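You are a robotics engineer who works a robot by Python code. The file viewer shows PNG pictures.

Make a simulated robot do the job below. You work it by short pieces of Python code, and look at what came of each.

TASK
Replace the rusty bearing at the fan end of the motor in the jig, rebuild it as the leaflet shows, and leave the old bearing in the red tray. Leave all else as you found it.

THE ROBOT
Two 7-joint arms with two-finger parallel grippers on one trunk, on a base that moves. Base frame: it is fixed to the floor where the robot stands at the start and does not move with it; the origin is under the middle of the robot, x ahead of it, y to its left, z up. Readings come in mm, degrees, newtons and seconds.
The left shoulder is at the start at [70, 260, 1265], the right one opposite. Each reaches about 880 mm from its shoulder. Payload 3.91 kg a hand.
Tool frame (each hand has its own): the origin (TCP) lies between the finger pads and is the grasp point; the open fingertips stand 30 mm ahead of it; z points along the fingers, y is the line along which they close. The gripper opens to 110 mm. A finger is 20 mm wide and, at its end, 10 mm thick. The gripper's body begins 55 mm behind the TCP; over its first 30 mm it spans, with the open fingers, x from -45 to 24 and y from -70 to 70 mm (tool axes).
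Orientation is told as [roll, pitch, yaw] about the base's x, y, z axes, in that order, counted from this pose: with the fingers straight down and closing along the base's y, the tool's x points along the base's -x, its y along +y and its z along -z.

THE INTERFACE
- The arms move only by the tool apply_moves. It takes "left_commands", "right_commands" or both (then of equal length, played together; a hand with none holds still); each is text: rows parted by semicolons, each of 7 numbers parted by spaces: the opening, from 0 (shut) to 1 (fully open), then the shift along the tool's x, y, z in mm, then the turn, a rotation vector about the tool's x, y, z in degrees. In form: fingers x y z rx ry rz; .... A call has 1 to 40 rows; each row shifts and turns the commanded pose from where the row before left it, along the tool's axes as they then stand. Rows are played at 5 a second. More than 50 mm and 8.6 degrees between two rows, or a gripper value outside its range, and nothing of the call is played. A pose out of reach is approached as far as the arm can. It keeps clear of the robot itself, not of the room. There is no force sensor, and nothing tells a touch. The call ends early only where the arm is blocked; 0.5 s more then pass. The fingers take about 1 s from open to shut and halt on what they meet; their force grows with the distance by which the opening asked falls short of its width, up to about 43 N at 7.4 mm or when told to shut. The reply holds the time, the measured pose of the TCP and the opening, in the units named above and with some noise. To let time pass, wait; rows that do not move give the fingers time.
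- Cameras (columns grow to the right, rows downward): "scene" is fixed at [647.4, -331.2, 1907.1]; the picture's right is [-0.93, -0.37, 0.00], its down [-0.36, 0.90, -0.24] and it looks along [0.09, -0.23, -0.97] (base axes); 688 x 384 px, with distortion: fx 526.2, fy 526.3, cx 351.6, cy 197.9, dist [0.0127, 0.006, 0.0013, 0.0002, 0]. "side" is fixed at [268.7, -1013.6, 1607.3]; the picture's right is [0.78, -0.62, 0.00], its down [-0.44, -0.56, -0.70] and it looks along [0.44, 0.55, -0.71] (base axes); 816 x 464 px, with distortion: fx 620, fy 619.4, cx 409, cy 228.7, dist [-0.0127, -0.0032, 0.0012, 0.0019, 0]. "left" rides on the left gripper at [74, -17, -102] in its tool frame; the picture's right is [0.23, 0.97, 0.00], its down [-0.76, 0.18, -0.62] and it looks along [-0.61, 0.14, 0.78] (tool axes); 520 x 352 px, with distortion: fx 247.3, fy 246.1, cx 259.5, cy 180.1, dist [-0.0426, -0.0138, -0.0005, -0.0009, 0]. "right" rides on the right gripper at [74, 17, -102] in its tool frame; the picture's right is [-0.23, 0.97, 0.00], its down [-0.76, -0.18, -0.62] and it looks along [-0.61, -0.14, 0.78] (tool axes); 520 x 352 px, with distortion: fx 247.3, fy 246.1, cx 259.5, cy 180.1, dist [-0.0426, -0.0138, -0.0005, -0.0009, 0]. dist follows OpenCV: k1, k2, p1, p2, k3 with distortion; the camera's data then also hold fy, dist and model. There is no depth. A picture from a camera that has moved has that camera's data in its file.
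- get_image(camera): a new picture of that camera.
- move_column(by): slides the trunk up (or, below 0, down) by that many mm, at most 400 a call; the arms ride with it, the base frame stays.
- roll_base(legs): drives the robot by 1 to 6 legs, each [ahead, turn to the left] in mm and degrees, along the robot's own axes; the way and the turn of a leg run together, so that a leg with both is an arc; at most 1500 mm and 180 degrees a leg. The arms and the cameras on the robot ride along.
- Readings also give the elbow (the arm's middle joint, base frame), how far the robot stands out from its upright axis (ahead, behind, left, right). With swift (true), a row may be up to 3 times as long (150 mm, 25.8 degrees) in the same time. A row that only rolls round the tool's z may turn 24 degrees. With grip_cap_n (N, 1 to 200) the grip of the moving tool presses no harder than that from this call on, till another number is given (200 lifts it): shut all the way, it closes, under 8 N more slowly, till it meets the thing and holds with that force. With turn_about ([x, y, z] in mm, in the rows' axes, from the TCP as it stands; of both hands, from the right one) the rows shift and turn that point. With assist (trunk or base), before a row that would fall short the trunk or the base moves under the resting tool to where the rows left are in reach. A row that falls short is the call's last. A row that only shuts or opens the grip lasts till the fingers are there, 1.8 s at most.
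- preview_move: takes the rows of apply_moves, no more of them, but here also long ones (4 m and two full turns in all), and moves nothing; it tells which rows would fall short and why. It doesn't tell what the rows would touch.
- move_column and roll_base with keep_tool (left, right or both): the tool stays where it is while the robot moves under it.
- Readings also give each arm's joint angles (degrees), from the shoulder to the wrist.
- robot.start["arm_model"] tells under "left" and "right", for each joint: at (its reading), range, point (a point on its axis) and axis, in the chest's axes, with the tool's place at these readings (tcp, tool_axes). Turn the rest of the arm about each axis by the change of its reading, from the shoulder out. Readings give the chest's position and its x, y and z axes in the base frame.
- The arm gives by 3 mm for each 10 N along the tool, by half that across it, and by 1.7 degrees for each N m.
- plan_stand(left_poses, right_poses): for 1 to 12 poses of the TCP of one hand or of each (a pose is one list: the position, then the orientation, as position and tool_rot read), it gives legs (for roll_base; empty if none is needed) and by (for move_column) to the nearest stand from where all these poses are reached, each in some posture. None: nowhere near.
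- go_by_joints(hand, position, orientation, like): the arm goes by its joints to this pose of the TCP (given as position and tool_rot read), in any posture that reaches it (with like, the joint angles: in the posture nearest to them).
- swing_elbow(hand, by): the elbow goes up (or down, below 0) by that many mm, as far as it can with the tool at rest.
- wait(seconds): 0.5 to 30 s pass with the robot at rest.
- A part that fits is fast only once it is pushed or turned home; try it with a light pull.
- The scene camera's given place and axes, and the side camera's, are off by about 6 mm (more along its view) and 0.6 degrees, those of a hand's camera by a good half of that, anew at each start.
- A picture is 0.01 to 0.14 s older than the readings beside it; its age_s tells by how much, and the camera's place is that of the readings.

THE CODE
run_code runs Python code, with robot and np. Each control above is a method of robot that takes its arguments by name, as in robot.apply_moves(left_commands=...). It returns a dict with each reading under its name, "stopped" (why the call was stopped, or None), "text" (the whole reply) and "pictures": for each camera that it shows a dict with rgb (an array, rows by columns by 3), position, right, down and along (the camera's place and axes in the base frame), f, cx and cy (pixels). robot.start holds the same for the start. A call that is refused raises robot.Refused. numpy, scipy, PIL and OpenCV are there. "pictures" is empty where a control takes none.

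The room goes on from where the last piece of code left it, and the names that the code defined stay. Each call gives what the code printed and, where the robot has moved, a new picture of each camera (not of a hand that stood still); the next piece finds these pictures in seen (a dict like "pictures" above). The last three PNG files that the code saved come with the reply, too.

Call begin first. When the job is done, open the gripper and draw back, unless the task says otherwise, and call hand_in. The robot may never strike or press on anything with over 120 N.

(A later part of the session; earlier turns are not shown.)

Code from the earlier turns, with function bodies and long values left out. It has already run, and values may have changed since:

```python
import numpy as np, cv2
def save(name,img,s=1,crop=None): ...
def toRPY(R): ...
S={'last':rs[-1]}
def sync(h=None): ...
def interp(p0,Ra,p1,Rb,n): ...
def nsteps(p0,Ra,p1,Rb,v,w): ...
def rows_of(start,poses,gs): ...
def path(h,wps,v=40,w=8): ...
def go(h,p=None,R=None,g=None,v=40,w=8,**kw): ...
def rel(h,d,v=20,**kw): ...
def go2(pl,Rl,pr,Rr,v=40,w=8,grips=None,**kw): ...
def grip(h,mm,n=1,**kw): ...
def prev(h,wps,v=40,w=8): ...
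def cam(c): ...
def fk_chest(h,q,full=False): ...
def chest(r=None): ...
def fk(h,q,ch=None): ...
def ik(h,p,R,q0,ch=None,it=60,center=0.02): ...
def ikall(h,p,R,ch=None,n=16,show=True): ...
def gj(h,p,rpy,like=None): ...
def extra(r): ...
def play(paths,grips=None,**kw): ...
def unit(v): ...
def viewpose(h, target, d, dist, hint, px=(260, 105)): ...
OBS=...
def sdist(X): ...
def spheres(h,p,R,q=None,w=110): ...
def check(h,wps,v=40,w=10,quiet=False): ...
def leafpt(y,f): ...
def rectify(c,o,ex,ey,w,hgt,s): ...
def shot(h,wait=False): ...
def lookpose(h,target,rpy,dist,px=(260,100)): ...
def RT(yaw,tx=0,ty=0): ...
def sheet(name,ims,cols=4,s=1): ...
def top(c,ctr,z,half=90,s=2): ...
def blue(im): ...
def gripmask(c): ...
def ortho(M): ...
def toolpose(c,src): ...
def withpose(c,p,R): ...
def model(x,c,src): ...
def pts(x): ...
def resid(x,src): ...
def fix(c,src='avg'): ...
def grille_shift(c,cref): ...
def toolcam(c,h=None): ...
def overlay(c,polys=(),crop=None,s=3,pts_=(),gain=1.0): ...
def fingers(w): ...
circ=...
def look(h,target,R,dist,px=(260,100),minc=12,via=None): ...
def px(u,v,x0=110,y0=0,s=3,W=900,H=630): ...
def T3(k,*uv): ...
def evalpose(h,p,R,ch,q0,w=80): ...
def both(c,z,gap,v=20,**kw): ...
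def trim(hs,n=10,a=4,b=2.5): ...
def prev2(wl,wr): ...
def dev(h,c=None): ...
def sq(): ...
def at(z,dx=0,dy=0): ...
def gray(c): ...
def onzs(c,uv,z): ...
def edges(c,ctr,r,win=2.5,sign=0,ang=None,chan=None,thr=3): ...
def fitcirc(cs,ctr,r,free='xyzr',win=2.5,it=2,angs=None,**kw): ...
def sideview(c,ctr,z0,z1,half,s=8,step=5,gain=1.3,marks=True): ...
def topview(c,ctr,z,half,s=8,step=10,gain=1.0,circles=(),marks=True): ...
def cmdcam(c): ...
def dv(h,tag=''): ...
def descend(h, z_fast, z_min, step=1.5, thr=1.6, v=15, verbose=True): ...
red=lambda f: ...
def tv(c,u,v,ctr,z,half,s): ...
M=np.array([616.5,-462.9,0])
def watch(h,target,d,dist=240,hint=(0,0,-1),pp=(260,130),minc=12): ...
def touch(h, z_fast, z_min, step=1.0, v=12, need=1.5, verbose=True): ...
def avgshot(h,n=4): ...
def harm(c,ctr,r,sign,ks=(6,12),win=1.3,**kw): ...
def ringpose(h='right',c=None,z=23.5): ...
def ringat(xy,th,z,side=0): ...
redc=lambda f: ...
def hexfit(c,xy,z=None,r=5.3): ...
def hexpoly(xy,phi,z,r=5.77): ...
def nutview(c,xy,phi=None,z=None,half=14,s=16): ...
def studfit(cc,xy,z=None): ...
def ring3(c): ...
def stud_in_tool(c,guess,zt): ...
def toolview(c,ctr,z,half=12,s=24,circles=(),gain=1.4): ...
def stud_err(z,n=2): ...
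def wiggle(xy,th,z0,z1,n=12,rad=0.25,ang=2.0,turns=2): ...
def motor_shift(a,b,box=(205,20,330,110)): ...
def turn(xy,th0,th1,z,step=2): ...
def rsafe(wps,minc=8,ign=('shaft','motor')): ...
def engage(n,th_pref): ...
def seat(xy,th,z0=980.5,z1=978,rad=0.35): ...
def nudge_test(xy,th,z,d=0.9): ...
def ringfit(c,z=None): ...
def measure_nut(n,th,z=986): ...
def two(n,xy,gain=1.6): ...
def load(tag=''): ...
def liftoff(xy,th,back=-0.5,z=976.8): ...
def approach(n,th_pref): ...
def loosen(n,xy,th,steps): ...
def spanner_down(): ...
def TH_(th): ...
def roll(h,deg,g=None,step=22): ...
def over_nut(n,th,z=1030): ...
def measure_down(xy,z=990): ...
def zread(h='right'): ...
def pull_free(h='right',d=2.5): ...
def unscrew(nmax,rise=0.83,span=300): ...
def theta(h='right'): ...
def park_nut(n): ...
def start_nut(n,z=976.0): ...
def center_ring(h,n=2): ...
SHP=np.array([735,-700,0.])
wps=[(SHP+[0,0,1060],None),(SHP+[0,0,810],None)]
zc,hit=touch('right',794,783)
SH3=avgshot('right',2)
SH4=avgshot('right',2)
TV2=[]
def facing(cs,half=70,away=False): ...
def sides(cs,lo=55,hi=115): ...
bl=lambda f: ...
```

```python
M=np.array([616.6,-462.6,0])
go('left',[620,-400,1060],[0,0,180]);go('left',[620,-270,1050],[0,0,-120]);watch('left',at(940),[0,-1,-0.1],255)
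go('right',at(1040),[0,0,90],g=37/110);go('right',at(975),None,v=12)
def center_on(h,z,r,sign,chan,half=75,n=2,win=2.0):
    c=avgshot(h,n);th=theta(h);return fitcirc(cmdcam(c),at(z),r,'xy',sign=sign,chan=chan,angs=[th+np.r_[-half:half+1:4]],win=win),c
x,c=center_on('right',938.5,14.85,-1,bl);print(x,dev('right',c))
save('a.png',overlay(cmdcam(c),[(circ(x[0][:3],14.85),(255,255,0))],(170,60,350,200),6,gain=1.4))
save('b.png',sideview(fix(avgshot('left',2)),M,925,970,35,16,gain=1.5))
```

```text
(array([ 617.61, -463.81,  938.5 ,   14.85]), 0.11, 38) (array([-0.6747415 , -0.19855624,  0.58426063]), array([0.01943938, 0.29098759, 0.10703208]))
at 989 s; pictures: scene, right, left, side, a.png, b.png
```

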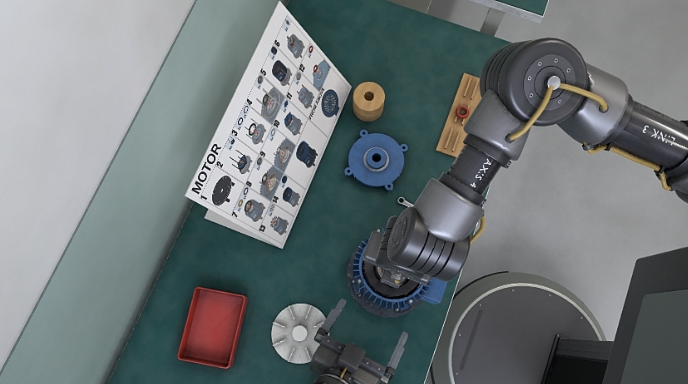

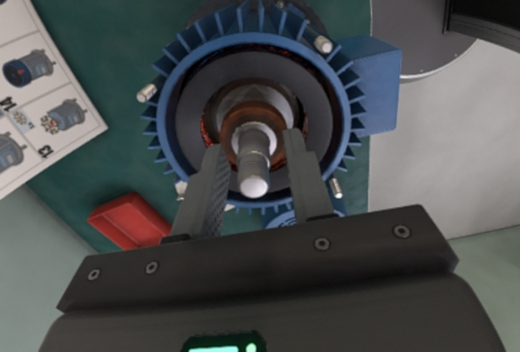

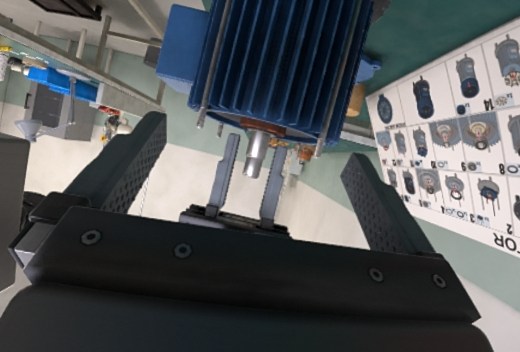

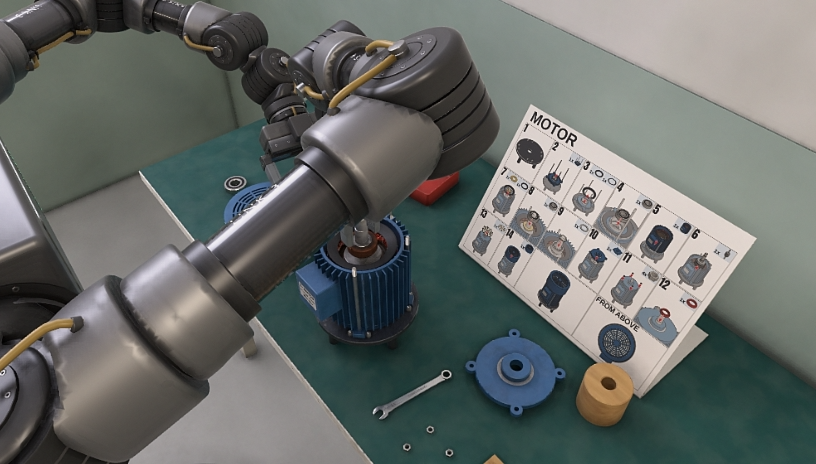

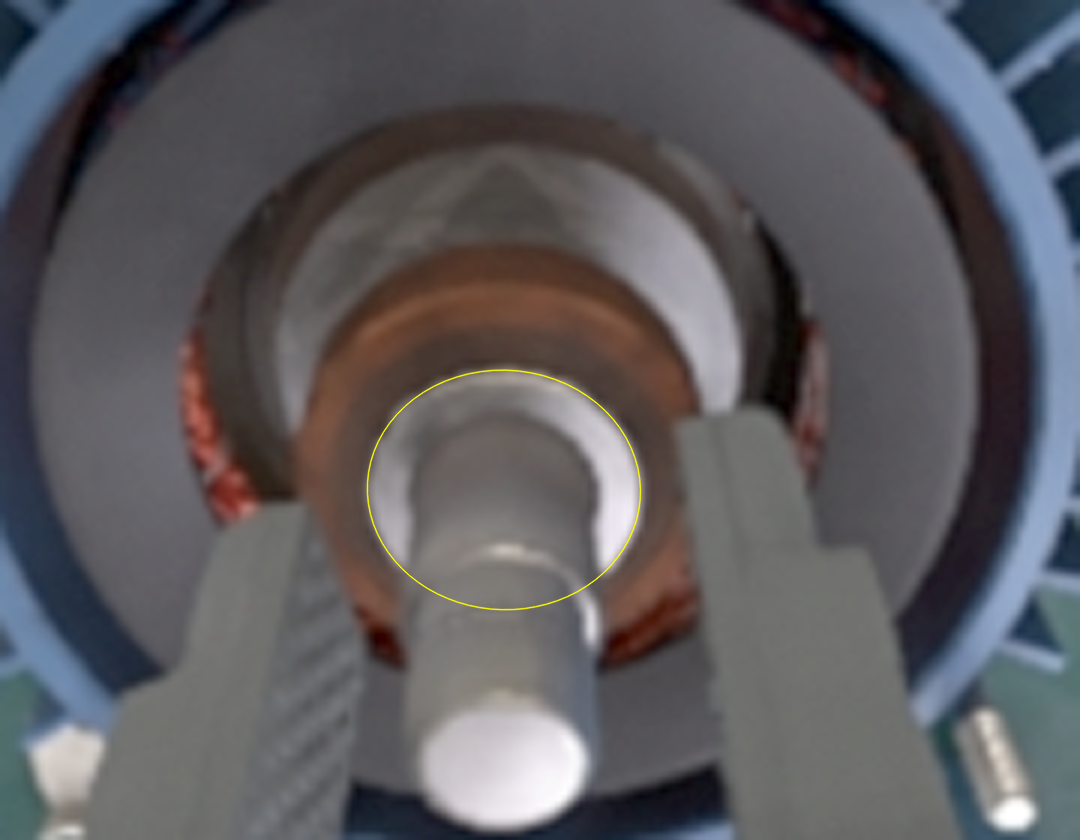

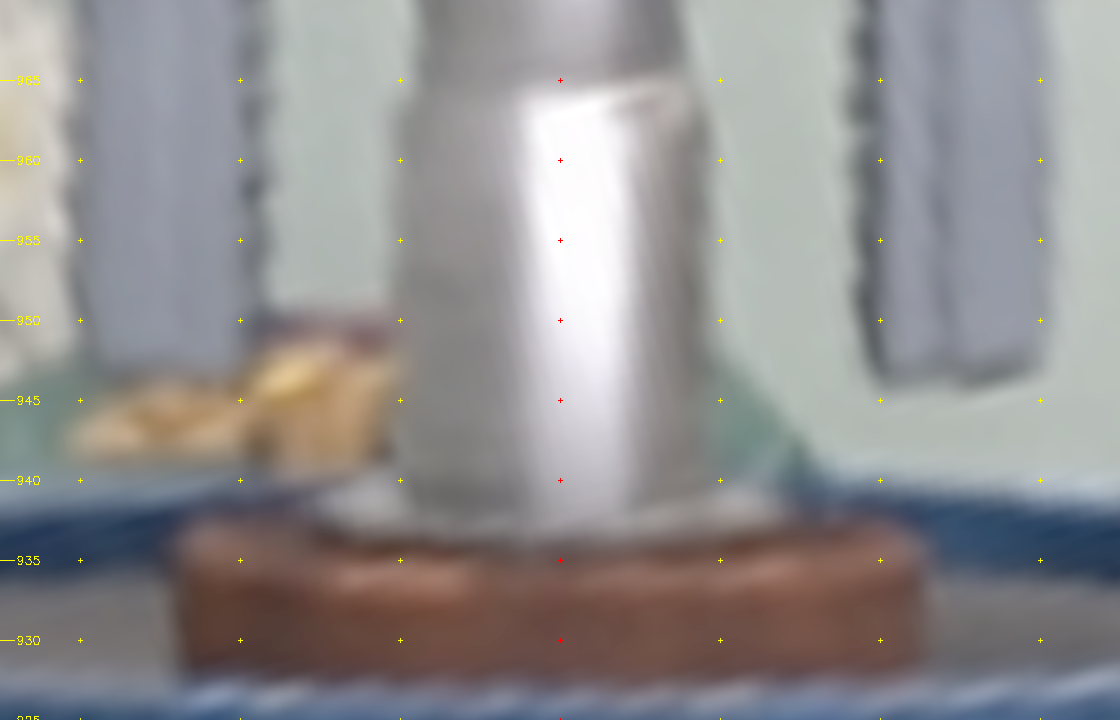

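```python
MR=np.array([617.4,-462.75,0]);go('right',MR+[0,0,973],None,v=3)
zc,hit=touch('right',969,962,step=0.75);print(zc,hit)
ZSP=zc-0.6;go('right',MR+[0,0,ZSP],None,v=1);dv('right');grip('right',0,2);dv('right','grip');SP0=avgshot('right',2)
ims=[sideview(fix(avgshot('left',2)),M,928,958,32,13,gain=1.5)]
for dz in(2,4,7):
    go('right',MR+[0,0,ZSP+dz],None,v=1);dv('right')
SP1=avgshot('right',2)
ims.append(sideview(fix(avgshot('left',2)),M,928,958,32,13,gain=1.5));sheet('a.png',ims,2)
sheet('b.png',[toolview(c,[0,0],29,half=24,s=14) for c in(SP0,SP1)],2)
```

```text
touch [(969.0, 970.0), (968.2, 969.7), (967.5, 967.5), (966.8, 967.6), (966.0, 967.1), (965.2, 966.7), (964.5, 967.0), (963.8, 966.9)] True
966.375 True
 cmd [ 617.4 -462.8  965.8] dev [0.9 1.  0.9] [0.  0.2 0.1] w 37.0
grip cmd [ 617.4 -462.8  965.8] dev [ 0.  -0.3  0.9] [0.1 0.3 0.2] w 27.7
 cmd [ 617.4 -462.8  967.8] dev [-0.1 -0.2  0.6] [-0.1  0.2  0.1] w 27.7
 cmd [ 617.4 -462.8  969.8] dev [-0.3 -0.6  1.1] [-0.1  0.3  0.1] w 27.7
 cmd [ 617.4 -462.8  972.8] dev [-0.1 -0.2  0.2] [-0.1  0.3  0.1] w 27.7
at 999 s; pictures: scene, right, side, a.png, b.png
```

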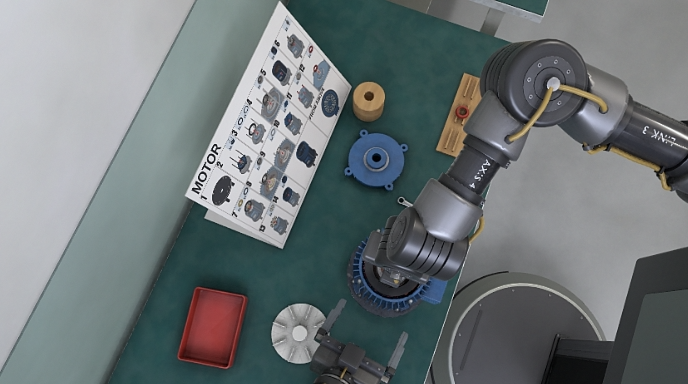

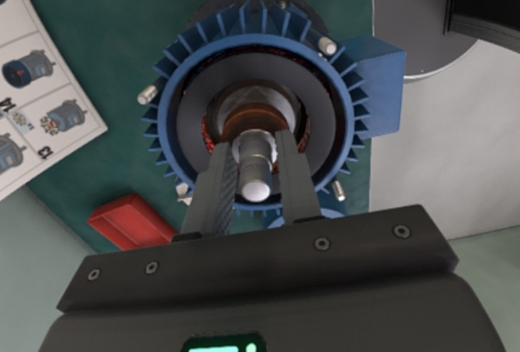

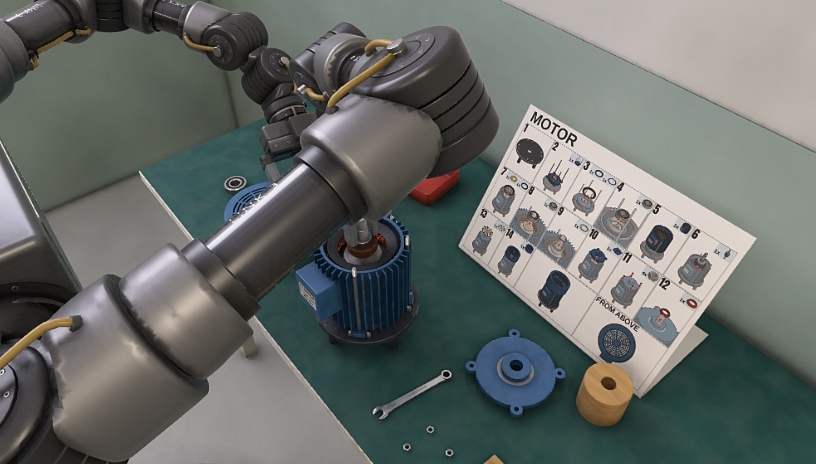

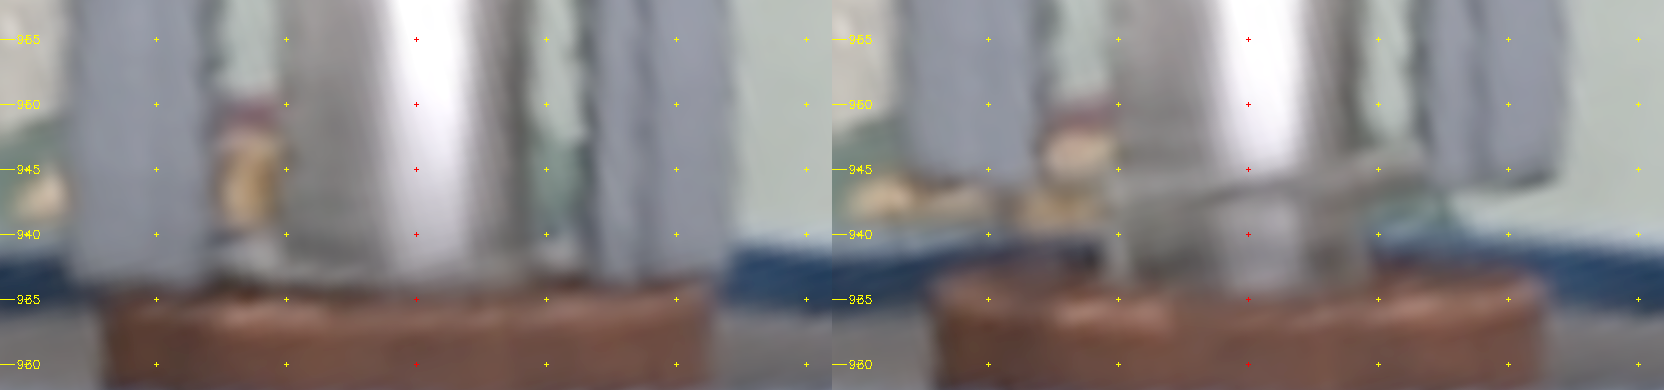

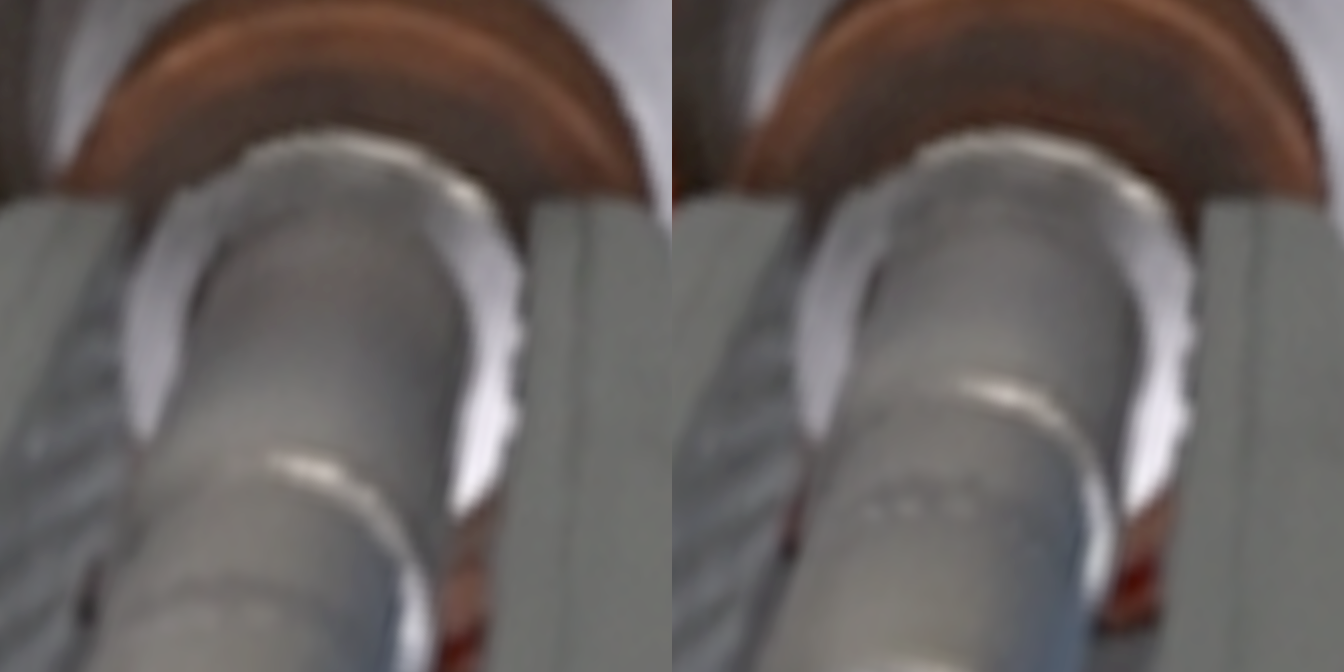

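```python
go('right',MR+[0,0,1000],None,v=2.5);dv('right');go('right',MR+[0,0,1025],None,v=4);dv('right');SP2=avgshot('right',2)
SPP=np.array([590.2,-814.5,0])
if S['last']['right_width']>26:
    wps=[(MR+[0,0,1040],None),([600,-720,1030],None),(SPP+[0,0,900],None),(SPP+[0,0,795],None)];rsafe(wps);play({'right':path('right',wps,v=15)})
c=avgshot('right',2);dv('right')
sheet('b.png',[toolview(k,[0,0],29,half=24,s=14) for k in(SP2,c)]+[topview(cmdcam(c),SPP,752.5,48,7)],3)
```

```text
cmd [ 617.4 -462.8 1000. ] dev [ 0.6 -0.1  1.5] [0.  0.2 0.2] w 27.7
 cmd [ 617.4 -462.8 1025. ] dev [ 0.2 -0.7  1. ] [0.  0.2 0.2] w 27.7
Traceback (most recent call last):
  File "code92", line 5, in <module>
    wps=[(MR+[0,0,1040],None),([600,-720,1030],None),(SPP+[0,0,900],None),(SPP+[0,0,795],None)];rsafe(wps);play({'right':path('right',wps,v=15)})
                                                                                                ~~~~~^^^^^
  File "code59", line 7, in rsafe
    if em>2 or bad: raise RuntimeError('path %s %s %s'%(em,mm,mn))
                    ^^^^^^^^^^^^^^^^^^^^^^^^^^^^^^^^^^^^^^^^^^^^^^
RuntimeError: path 7.971199719599633e-13 11.997604619290101 {'motor': 50, 'tbox': 103, 'block': 115, 'tray': 353, 'cowl': 288, 'fan': 287, 'shaft': 22, 'board': 5, 'shield': 89, 'table': 24, 'leaf': 223}
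at 1004 s; pictures: scene, right, side
```

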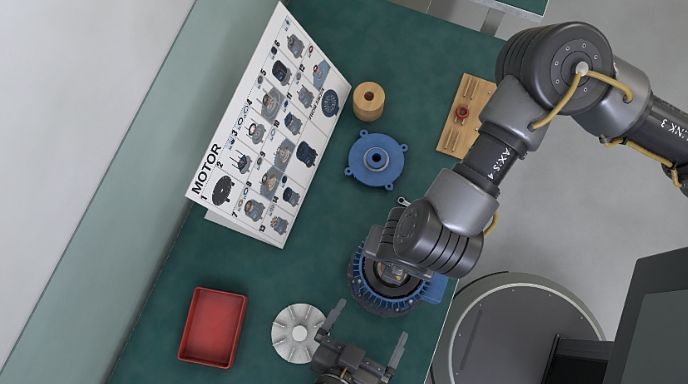

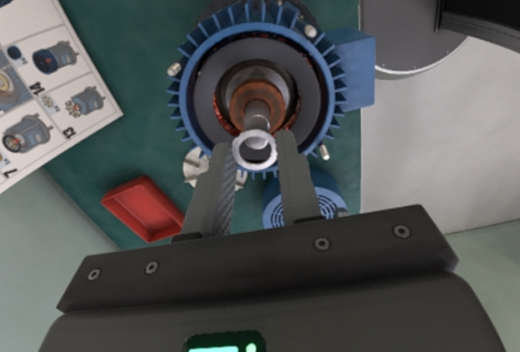

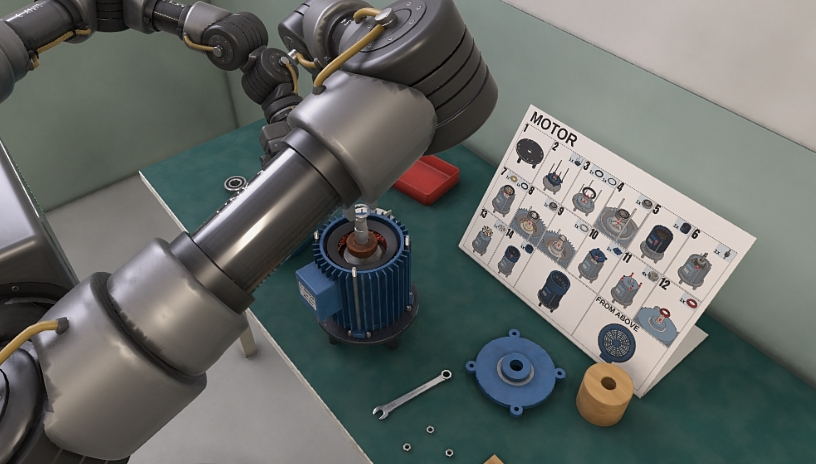

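```python
rsafe(wps,ign=('board',));play({'right':path('right',wps,v=15)})
c=avgshot('right',2);dv('right')
sheet('b.png',[toolview(k,[0,0],29,half=24,s=14) for k in(SP2,c)]+[topview(cmdcam(c),SPP,752.5,48,7)],3)
```

```text
cmd [ 590.2 -814.5  795. ] dev [-0.6  0.   0.6] [0.  0.3 0.1] w 27.7
at 1013 s; pictures: scene, right, side
```

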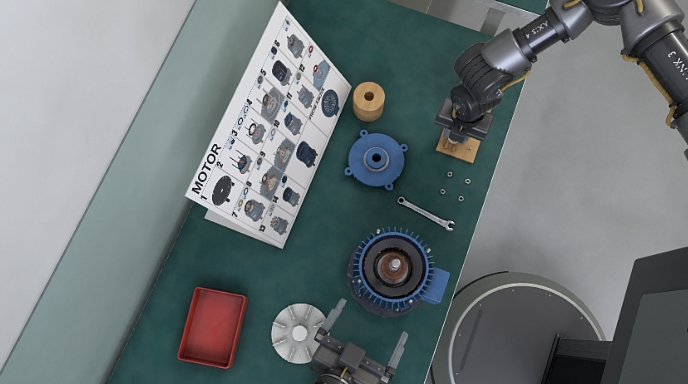

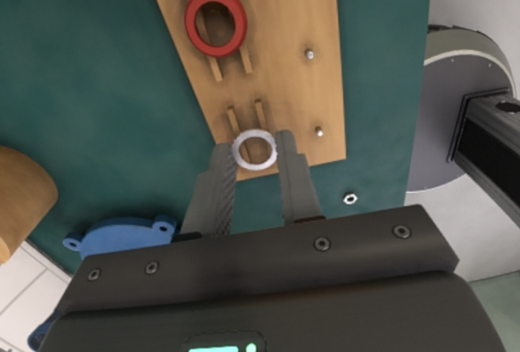

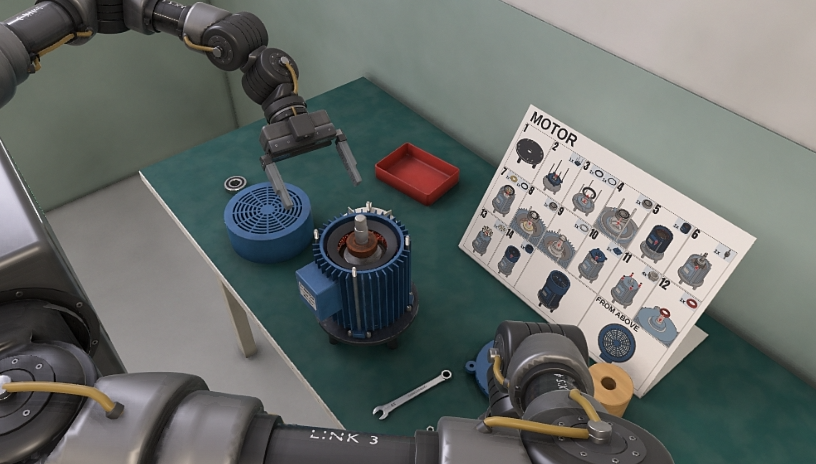

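```python
zc,hit=touch('right',785.5,779,step=0.75);SPACZ=zc;go('right',SPP+[0,0,zc],None,v=1);grip('right',40,3);go('right',SPP+[0,0,800],None,v=4)
c=avgshot('right',2);save('c.png',topview(cmdcam(c),SPP,754.5,40,9,circles=(15,)))
go('right',SPP+[0,0,880],None);go('right',[620,-700,1020],None,g=1.0)
watch('right',at(940),[0,1,-0.2],255)
go('left',[620,-300,1040],None);go('left',at(1040),[0,0,180],g=53/110);go('left',at(985),None,v=12)
x,c=center_on('left',937.0,19.2,1,red,half=70,win=1.5);print(x,dev('left',c))
save('d.png',overlay(cmdcam(c),[(circ(x[0][:3],19.2),(255,255,0)),(circ(x[0][:3],23.5,936),(0,255,0))],(170,60,350,200),6,gain=1.4))
```

```text
touch [(785.5, 786.2), (784.8, 786.6), (784.0, 785.1), (783.2, 783.9), (782.5, 783.9), (781.8, 783.5), (781.0, 783.5), (780.2, 783.5)] True
(array([ 617.17, -461.82,  937.  ,   19.2 ]), 0.18, 36) (array([-1.15874065, -1.5491504 , -0.55405254]), array([ 0.29769084,  0.11886134, -0.00228986]))
at 1030 s; pictures: scene, right, left, side, c.png, d.png
```

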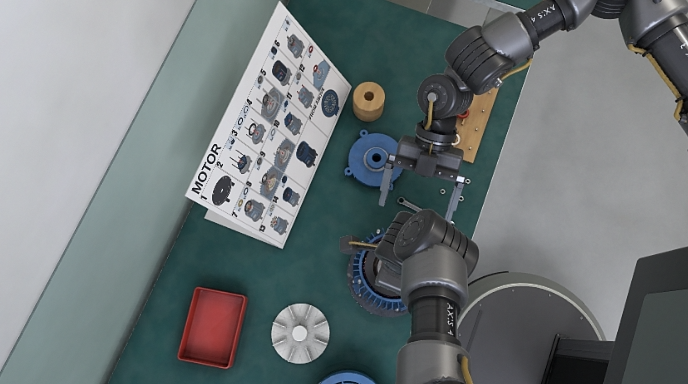

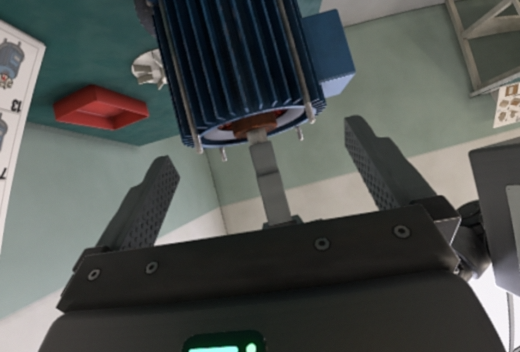

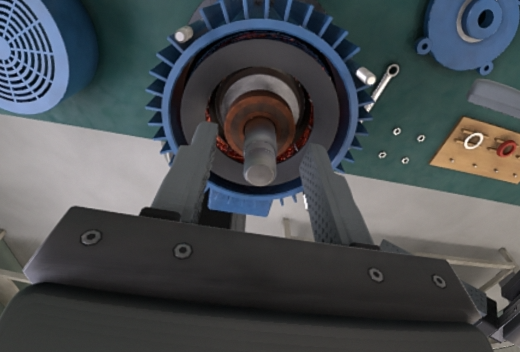

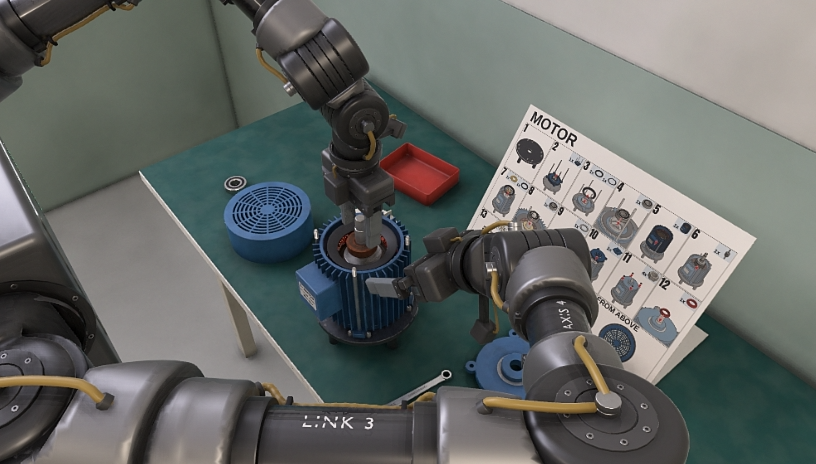

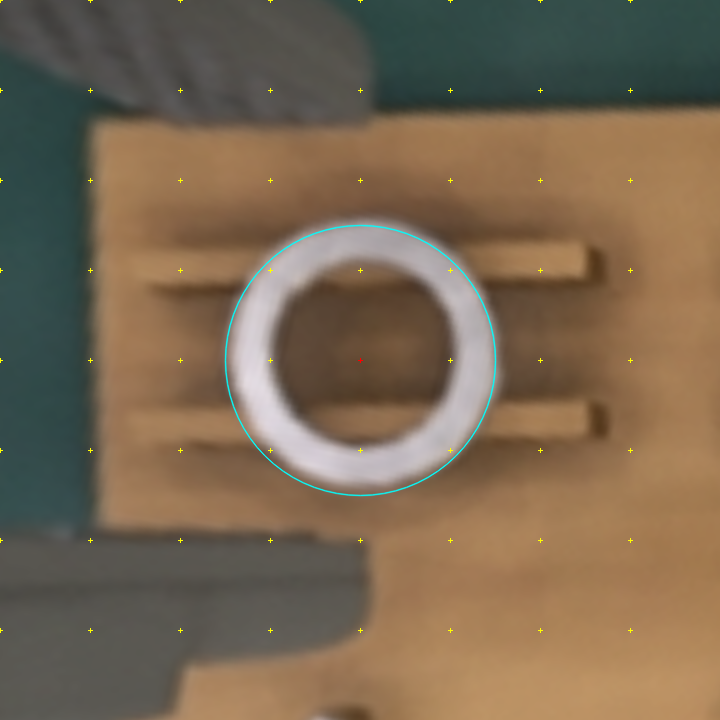

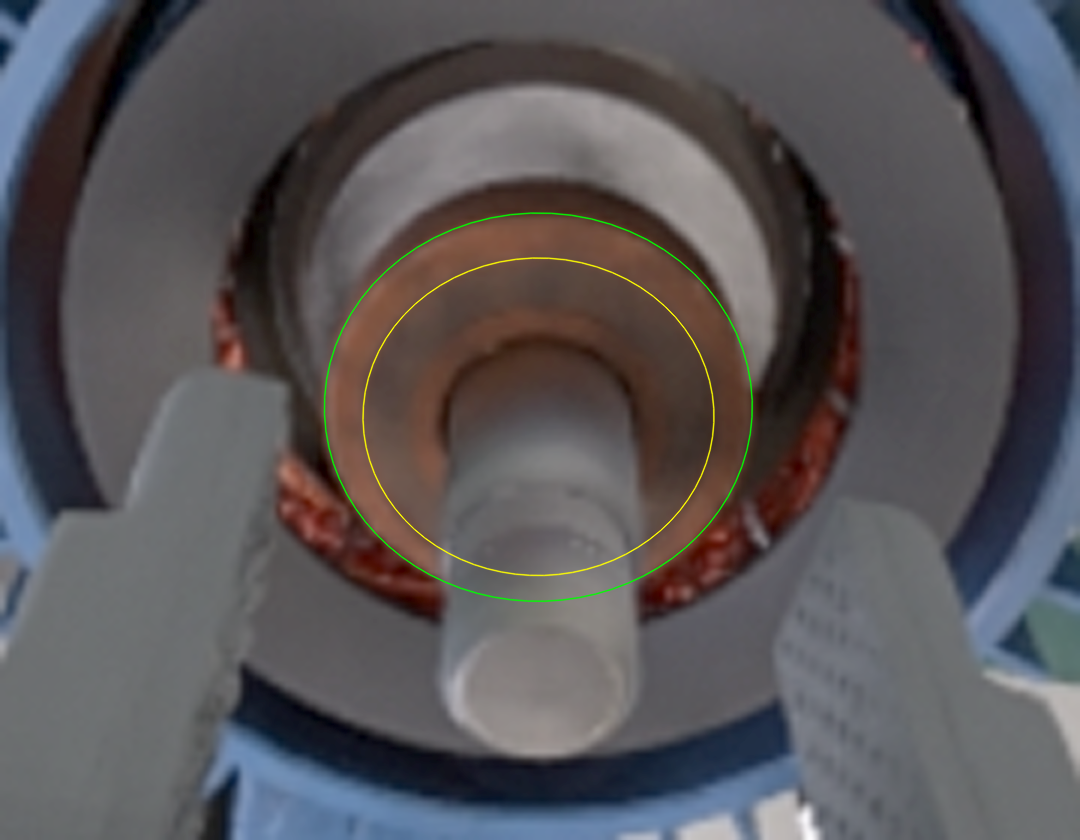

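```python
ML=np.r_[x[0][:2],0];go('left',ML+[0,0,965],None,v=6)
x,c=center_on('left',937.0,19.2,1,red,half=70,win=1.5);print(x);ML=np.r_[x[0][:2],0]
go('left',ML+[0,0,957],None,v=3);dv('left');grip('left',0,2);dv('left','grip');B0=avgshot('left',3);RB0=fix(avgshot('right',2))
def shaft_top(c): 
    return fitcirc(toolcam(c),[0,0,c['cmd'][0][2]-984.5],8.0,'xyz',sign=-1,angs=[np.r_[100:261:5]],win=2.5)
for z in(959,961,963,965,968):
    go('left',ML+[0,0,z],None,v=1.5);e=dv('left')
    if e[2]<-7: break
B1=avgshot('left',2)
sheet('a.png',[overlay(k,[],(170,60,350,240),4,gain=1.4) for k in(B0,B1)],2)
sheet('b.png',[sideview(k,M,915,1000,45,9,gain=1.5) for k in(RB0,fix(avgshot('right',2)))],2)
```

```text
(array([ 617.49, -461.82,  937.  ,   19.2 ]), 0.17, 36)
 cmd [ 617.5 -461.8  957. ] dev [-2.6 -0.8 -2.4] [ 0.3  0.1 -0.1] w 52.8
grip cmd [ 617.5 -461.8  957. ] dev [-2.3 -0.2 -1.9] [0.1 0.  0. ] w 45.8
 cmd [ 617.5 -461.8  959. ] dev [-1.4 -1.  -1.2] [0.  0.1 0. ] w 45.8
 cmd [ 617.5 -461.8  961. ] dev [-1.1 -1.4 -1.1] [0.1 0.  0. ] w 45.8
 cmd [ 617.5 -461.8  963. ] dev [-0.7 -1.8 -1.1] [0.1 0.1 0. ] w 45.8
 cmd [ 617.5 -461.8  965. ] dev [-0.5 -1.2 -1.6] [ 0.2  0.  -0. ] w 45.8
 cmd [ 617.5 -461.8  968. ] dev [-0.7 -1.2 -1.2] [0.1 0.  0. ] w 45.8
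at 1039 s; pictures: scene, left, side, a.png, b.png
```

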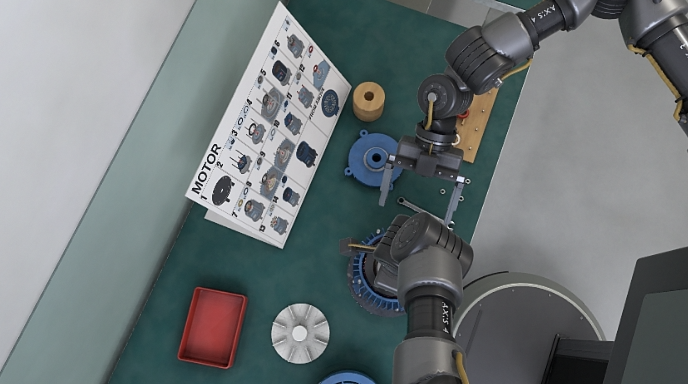

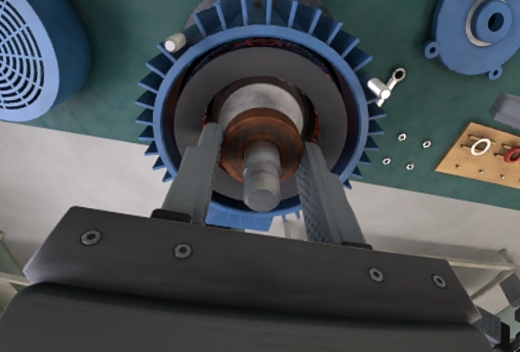

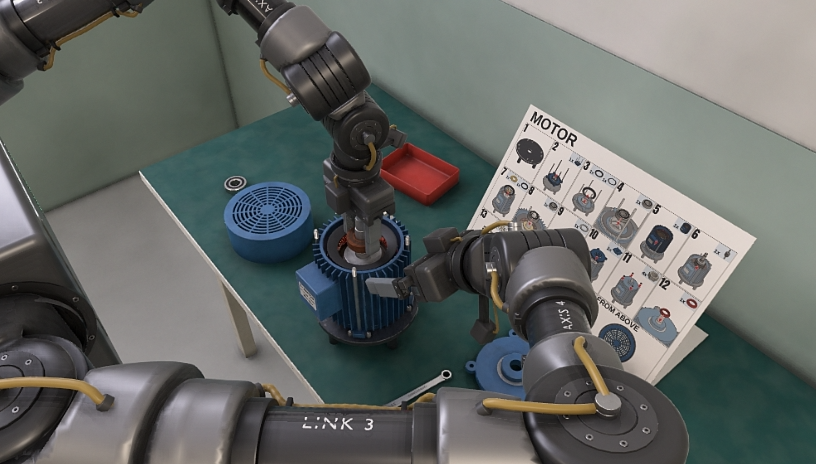

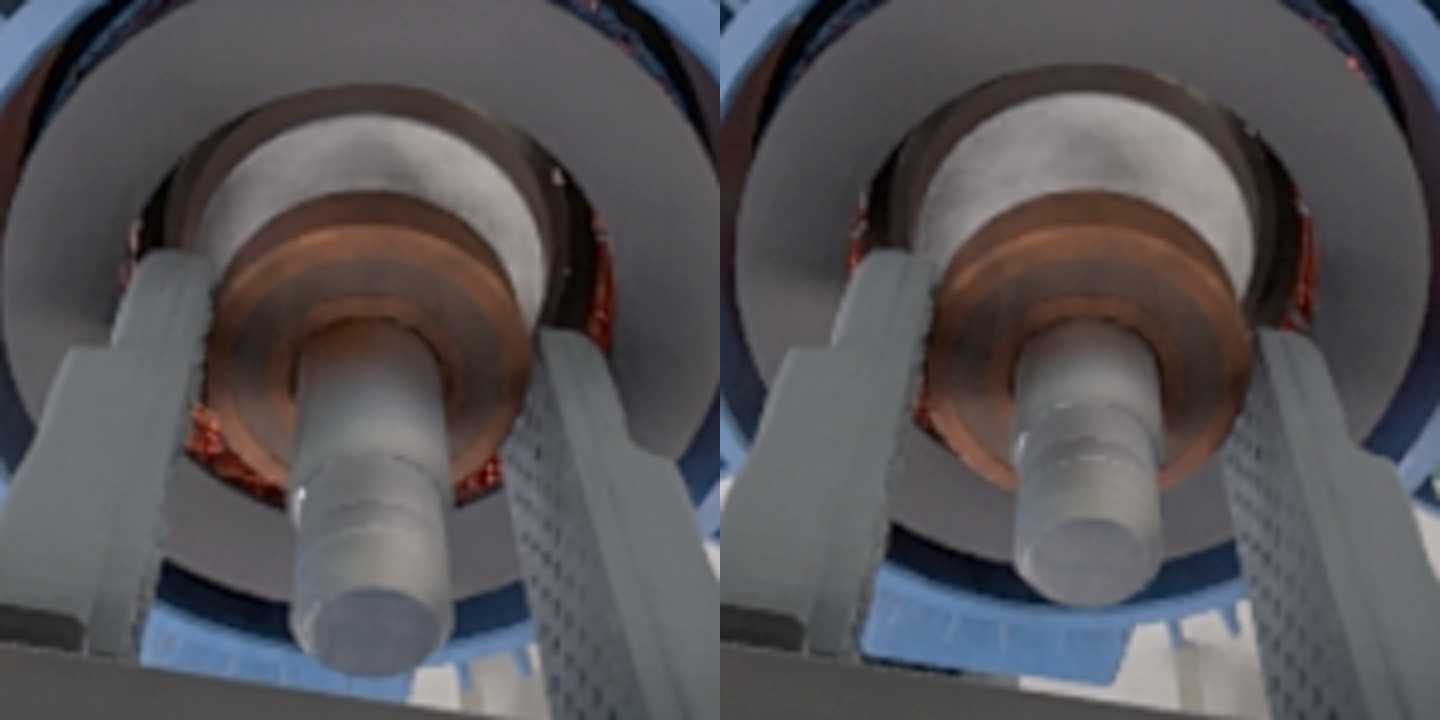

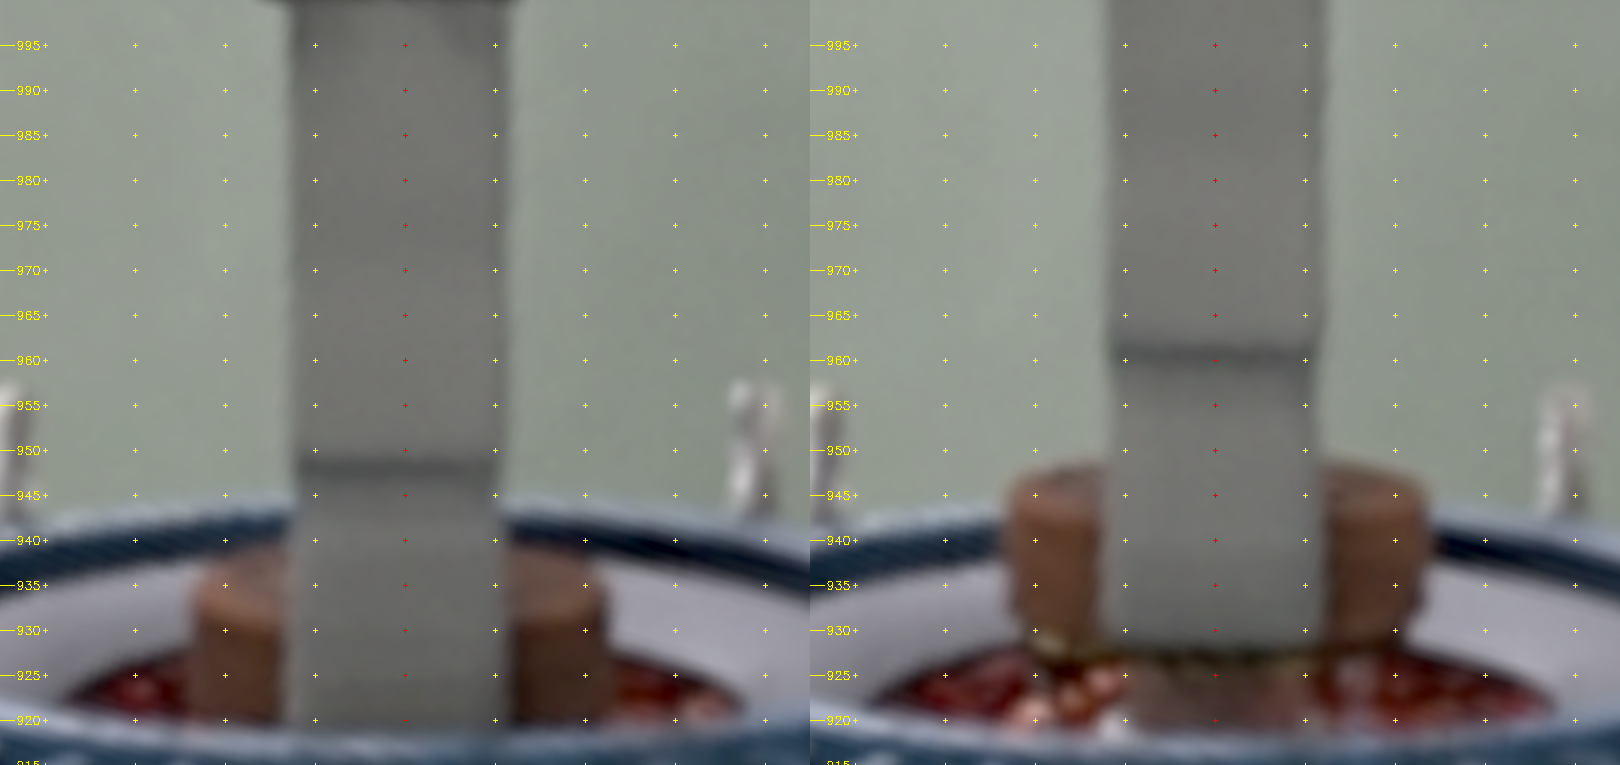

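```python
go('left',ML+[0,0,982],None,v=2);dv('left')
a=sideview(fix(avgshot('right',4)),M,910,980,45,10,gain=1.7)
watch('right',at(945),[0,1,-0.02],255)
b=sideview(fix(avgshot('right',4)),M,910,980,45,10,gain=1.7)
sheet('a.png',[a,b],2)
save('b.png',overlay(avgshot('left',3),[],(170,40,350,220),5,gain=1.5))
```

```text
cmd [ 617.5 -461.8  982. ] dev [-1.1 -1.1 -1.2] [0.1 0.  0. ] w 45.8
at 1043 s; pictures: scene, right, left, side, a.png, b.png
```

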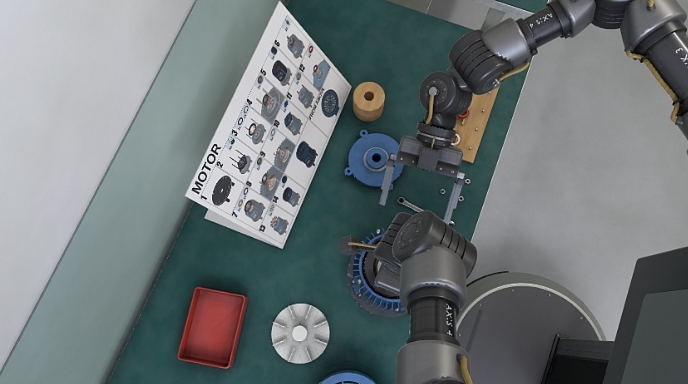

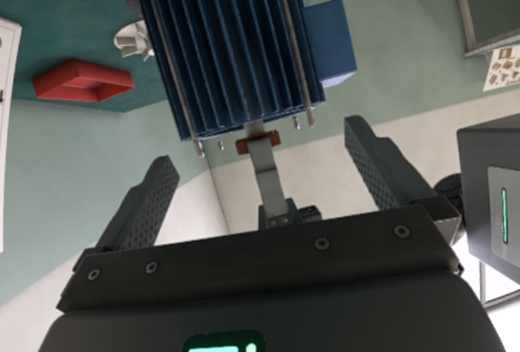

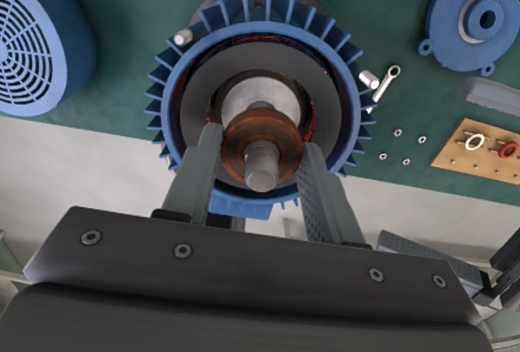

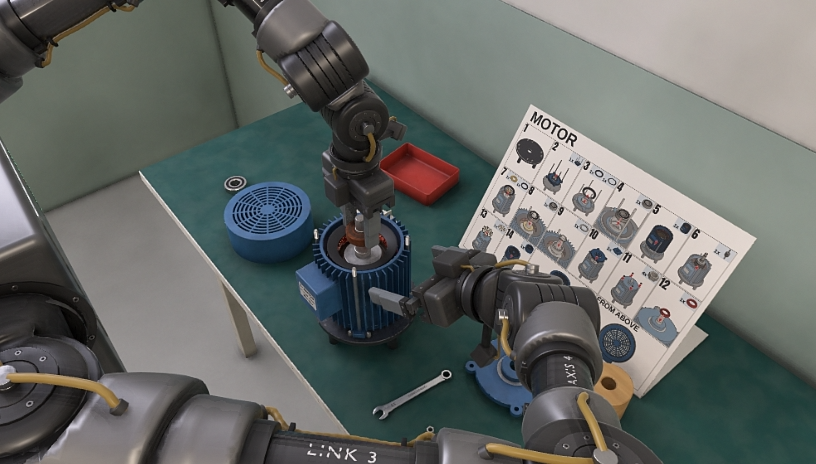

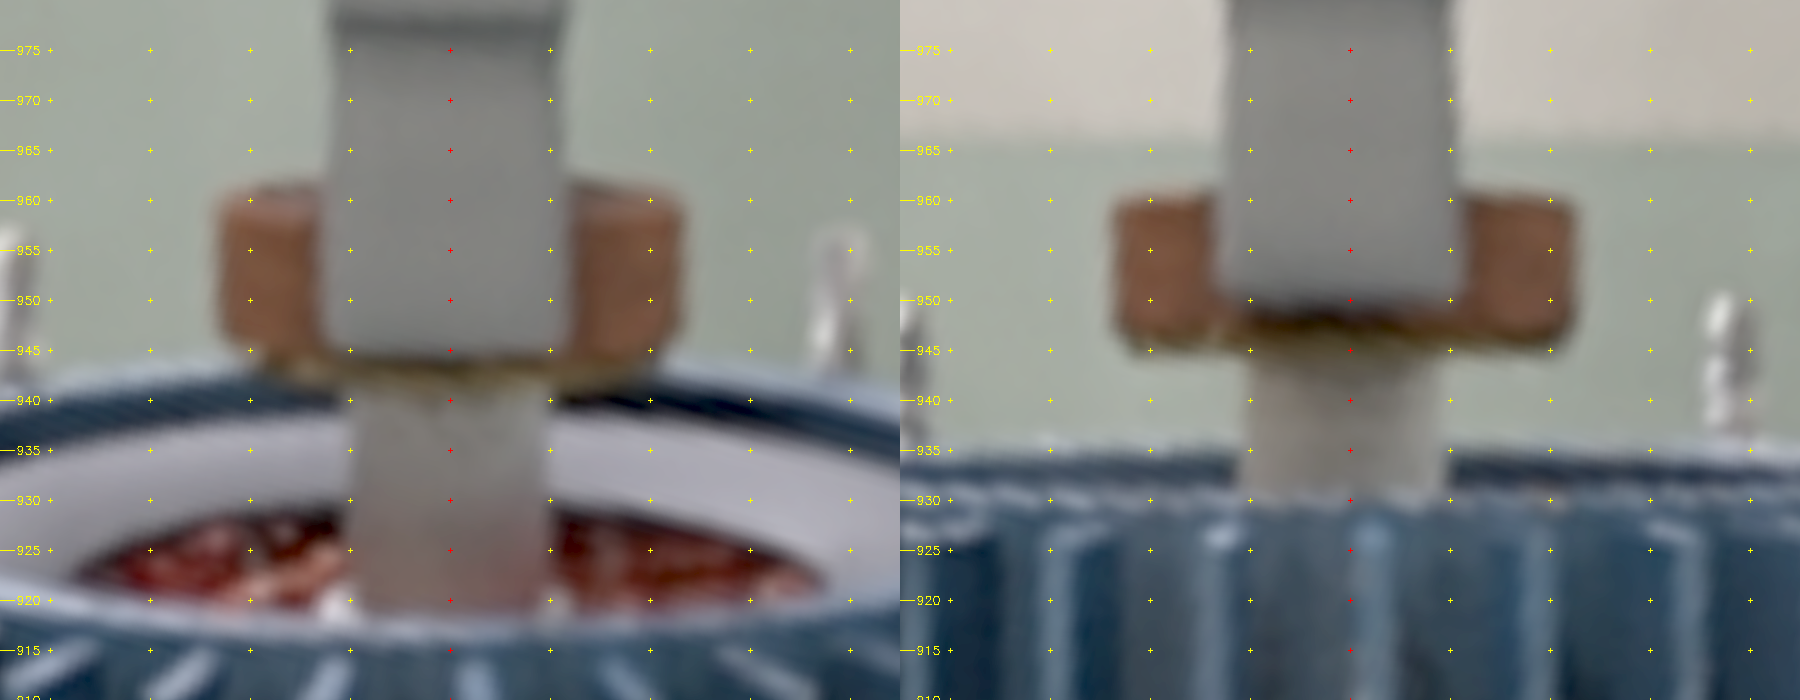

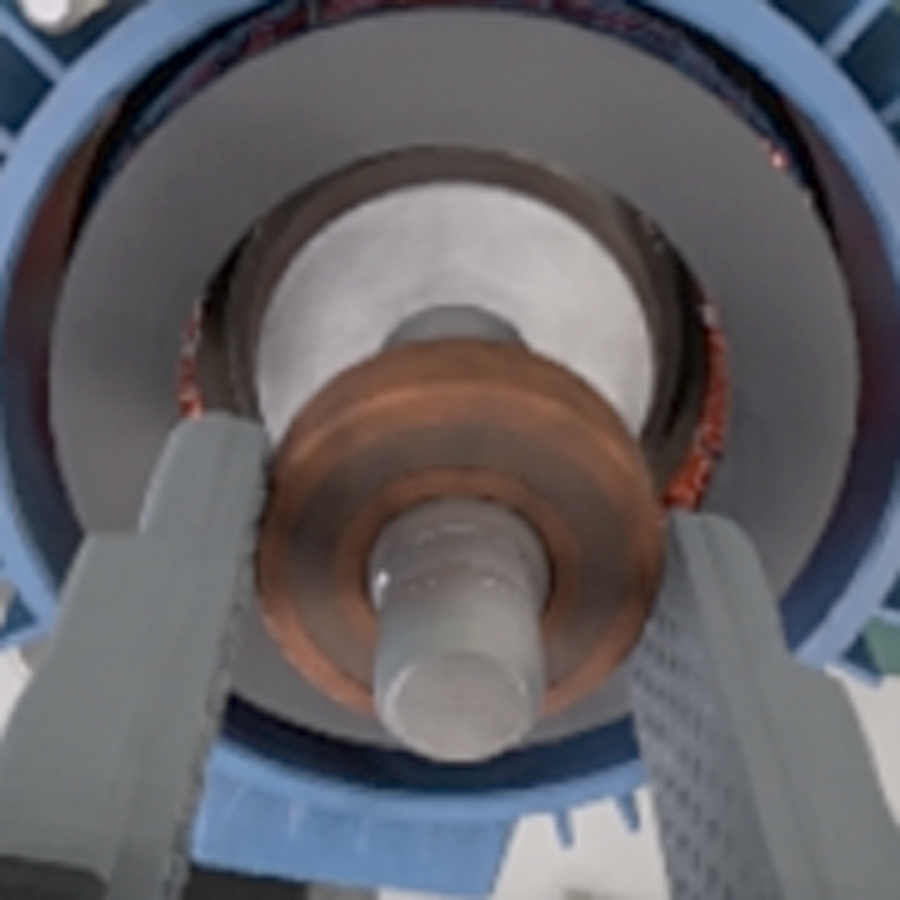

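```python
S['last']=robot.wait(seconds=15)
a=sideview(fix(avgshot('right',4)),M,925,975,40,11,gain=1.7)
RH=np.array([[0,0,-1.],[-1,0,0],[0,1,0]]).T   # tool x down, z along +y
print(np.linalg.det(RH),toRPY(RH))
pH=at(964,0,-100)
check('right',[(pH,RH),(at(964,0,-26),None),(at(946,0,-26),None)])
prev('right',[(pH,RH),(at(964,0,-26),None)])
save('a.png',a)
```

```text
solution.py:74: UserWarning: Gimbal lock detected. Setting third angle to zero since it is not possible to uniquely determine all angles.
1.0 [ 90. -90.   0.]
code97:7: UserWarning: Gimbal lock detected. Setting third angle to zero since it is not possible to uniquely determine all angles.
  check('right',[(pH,RH),(at(964,0,-26),None),(at(946,0,-26),None)])
right end [ 617. -489.  946.] [ 90. -90.   0.] ikerr 0.0 margin 42 q [ 51.  40. -76.  98. -13.  32.  53.] {'motor': -19, 'tbox': 21, 'block': 170, 'tray': 276, 'cowl': 245, 'fan': 215, 'shaft': 27, 'board': 129, 'shield': 92, 'table': 93, 'leaf': 236}
every row is in reach
at 1059 s; pictures: scene, side, a.png
```

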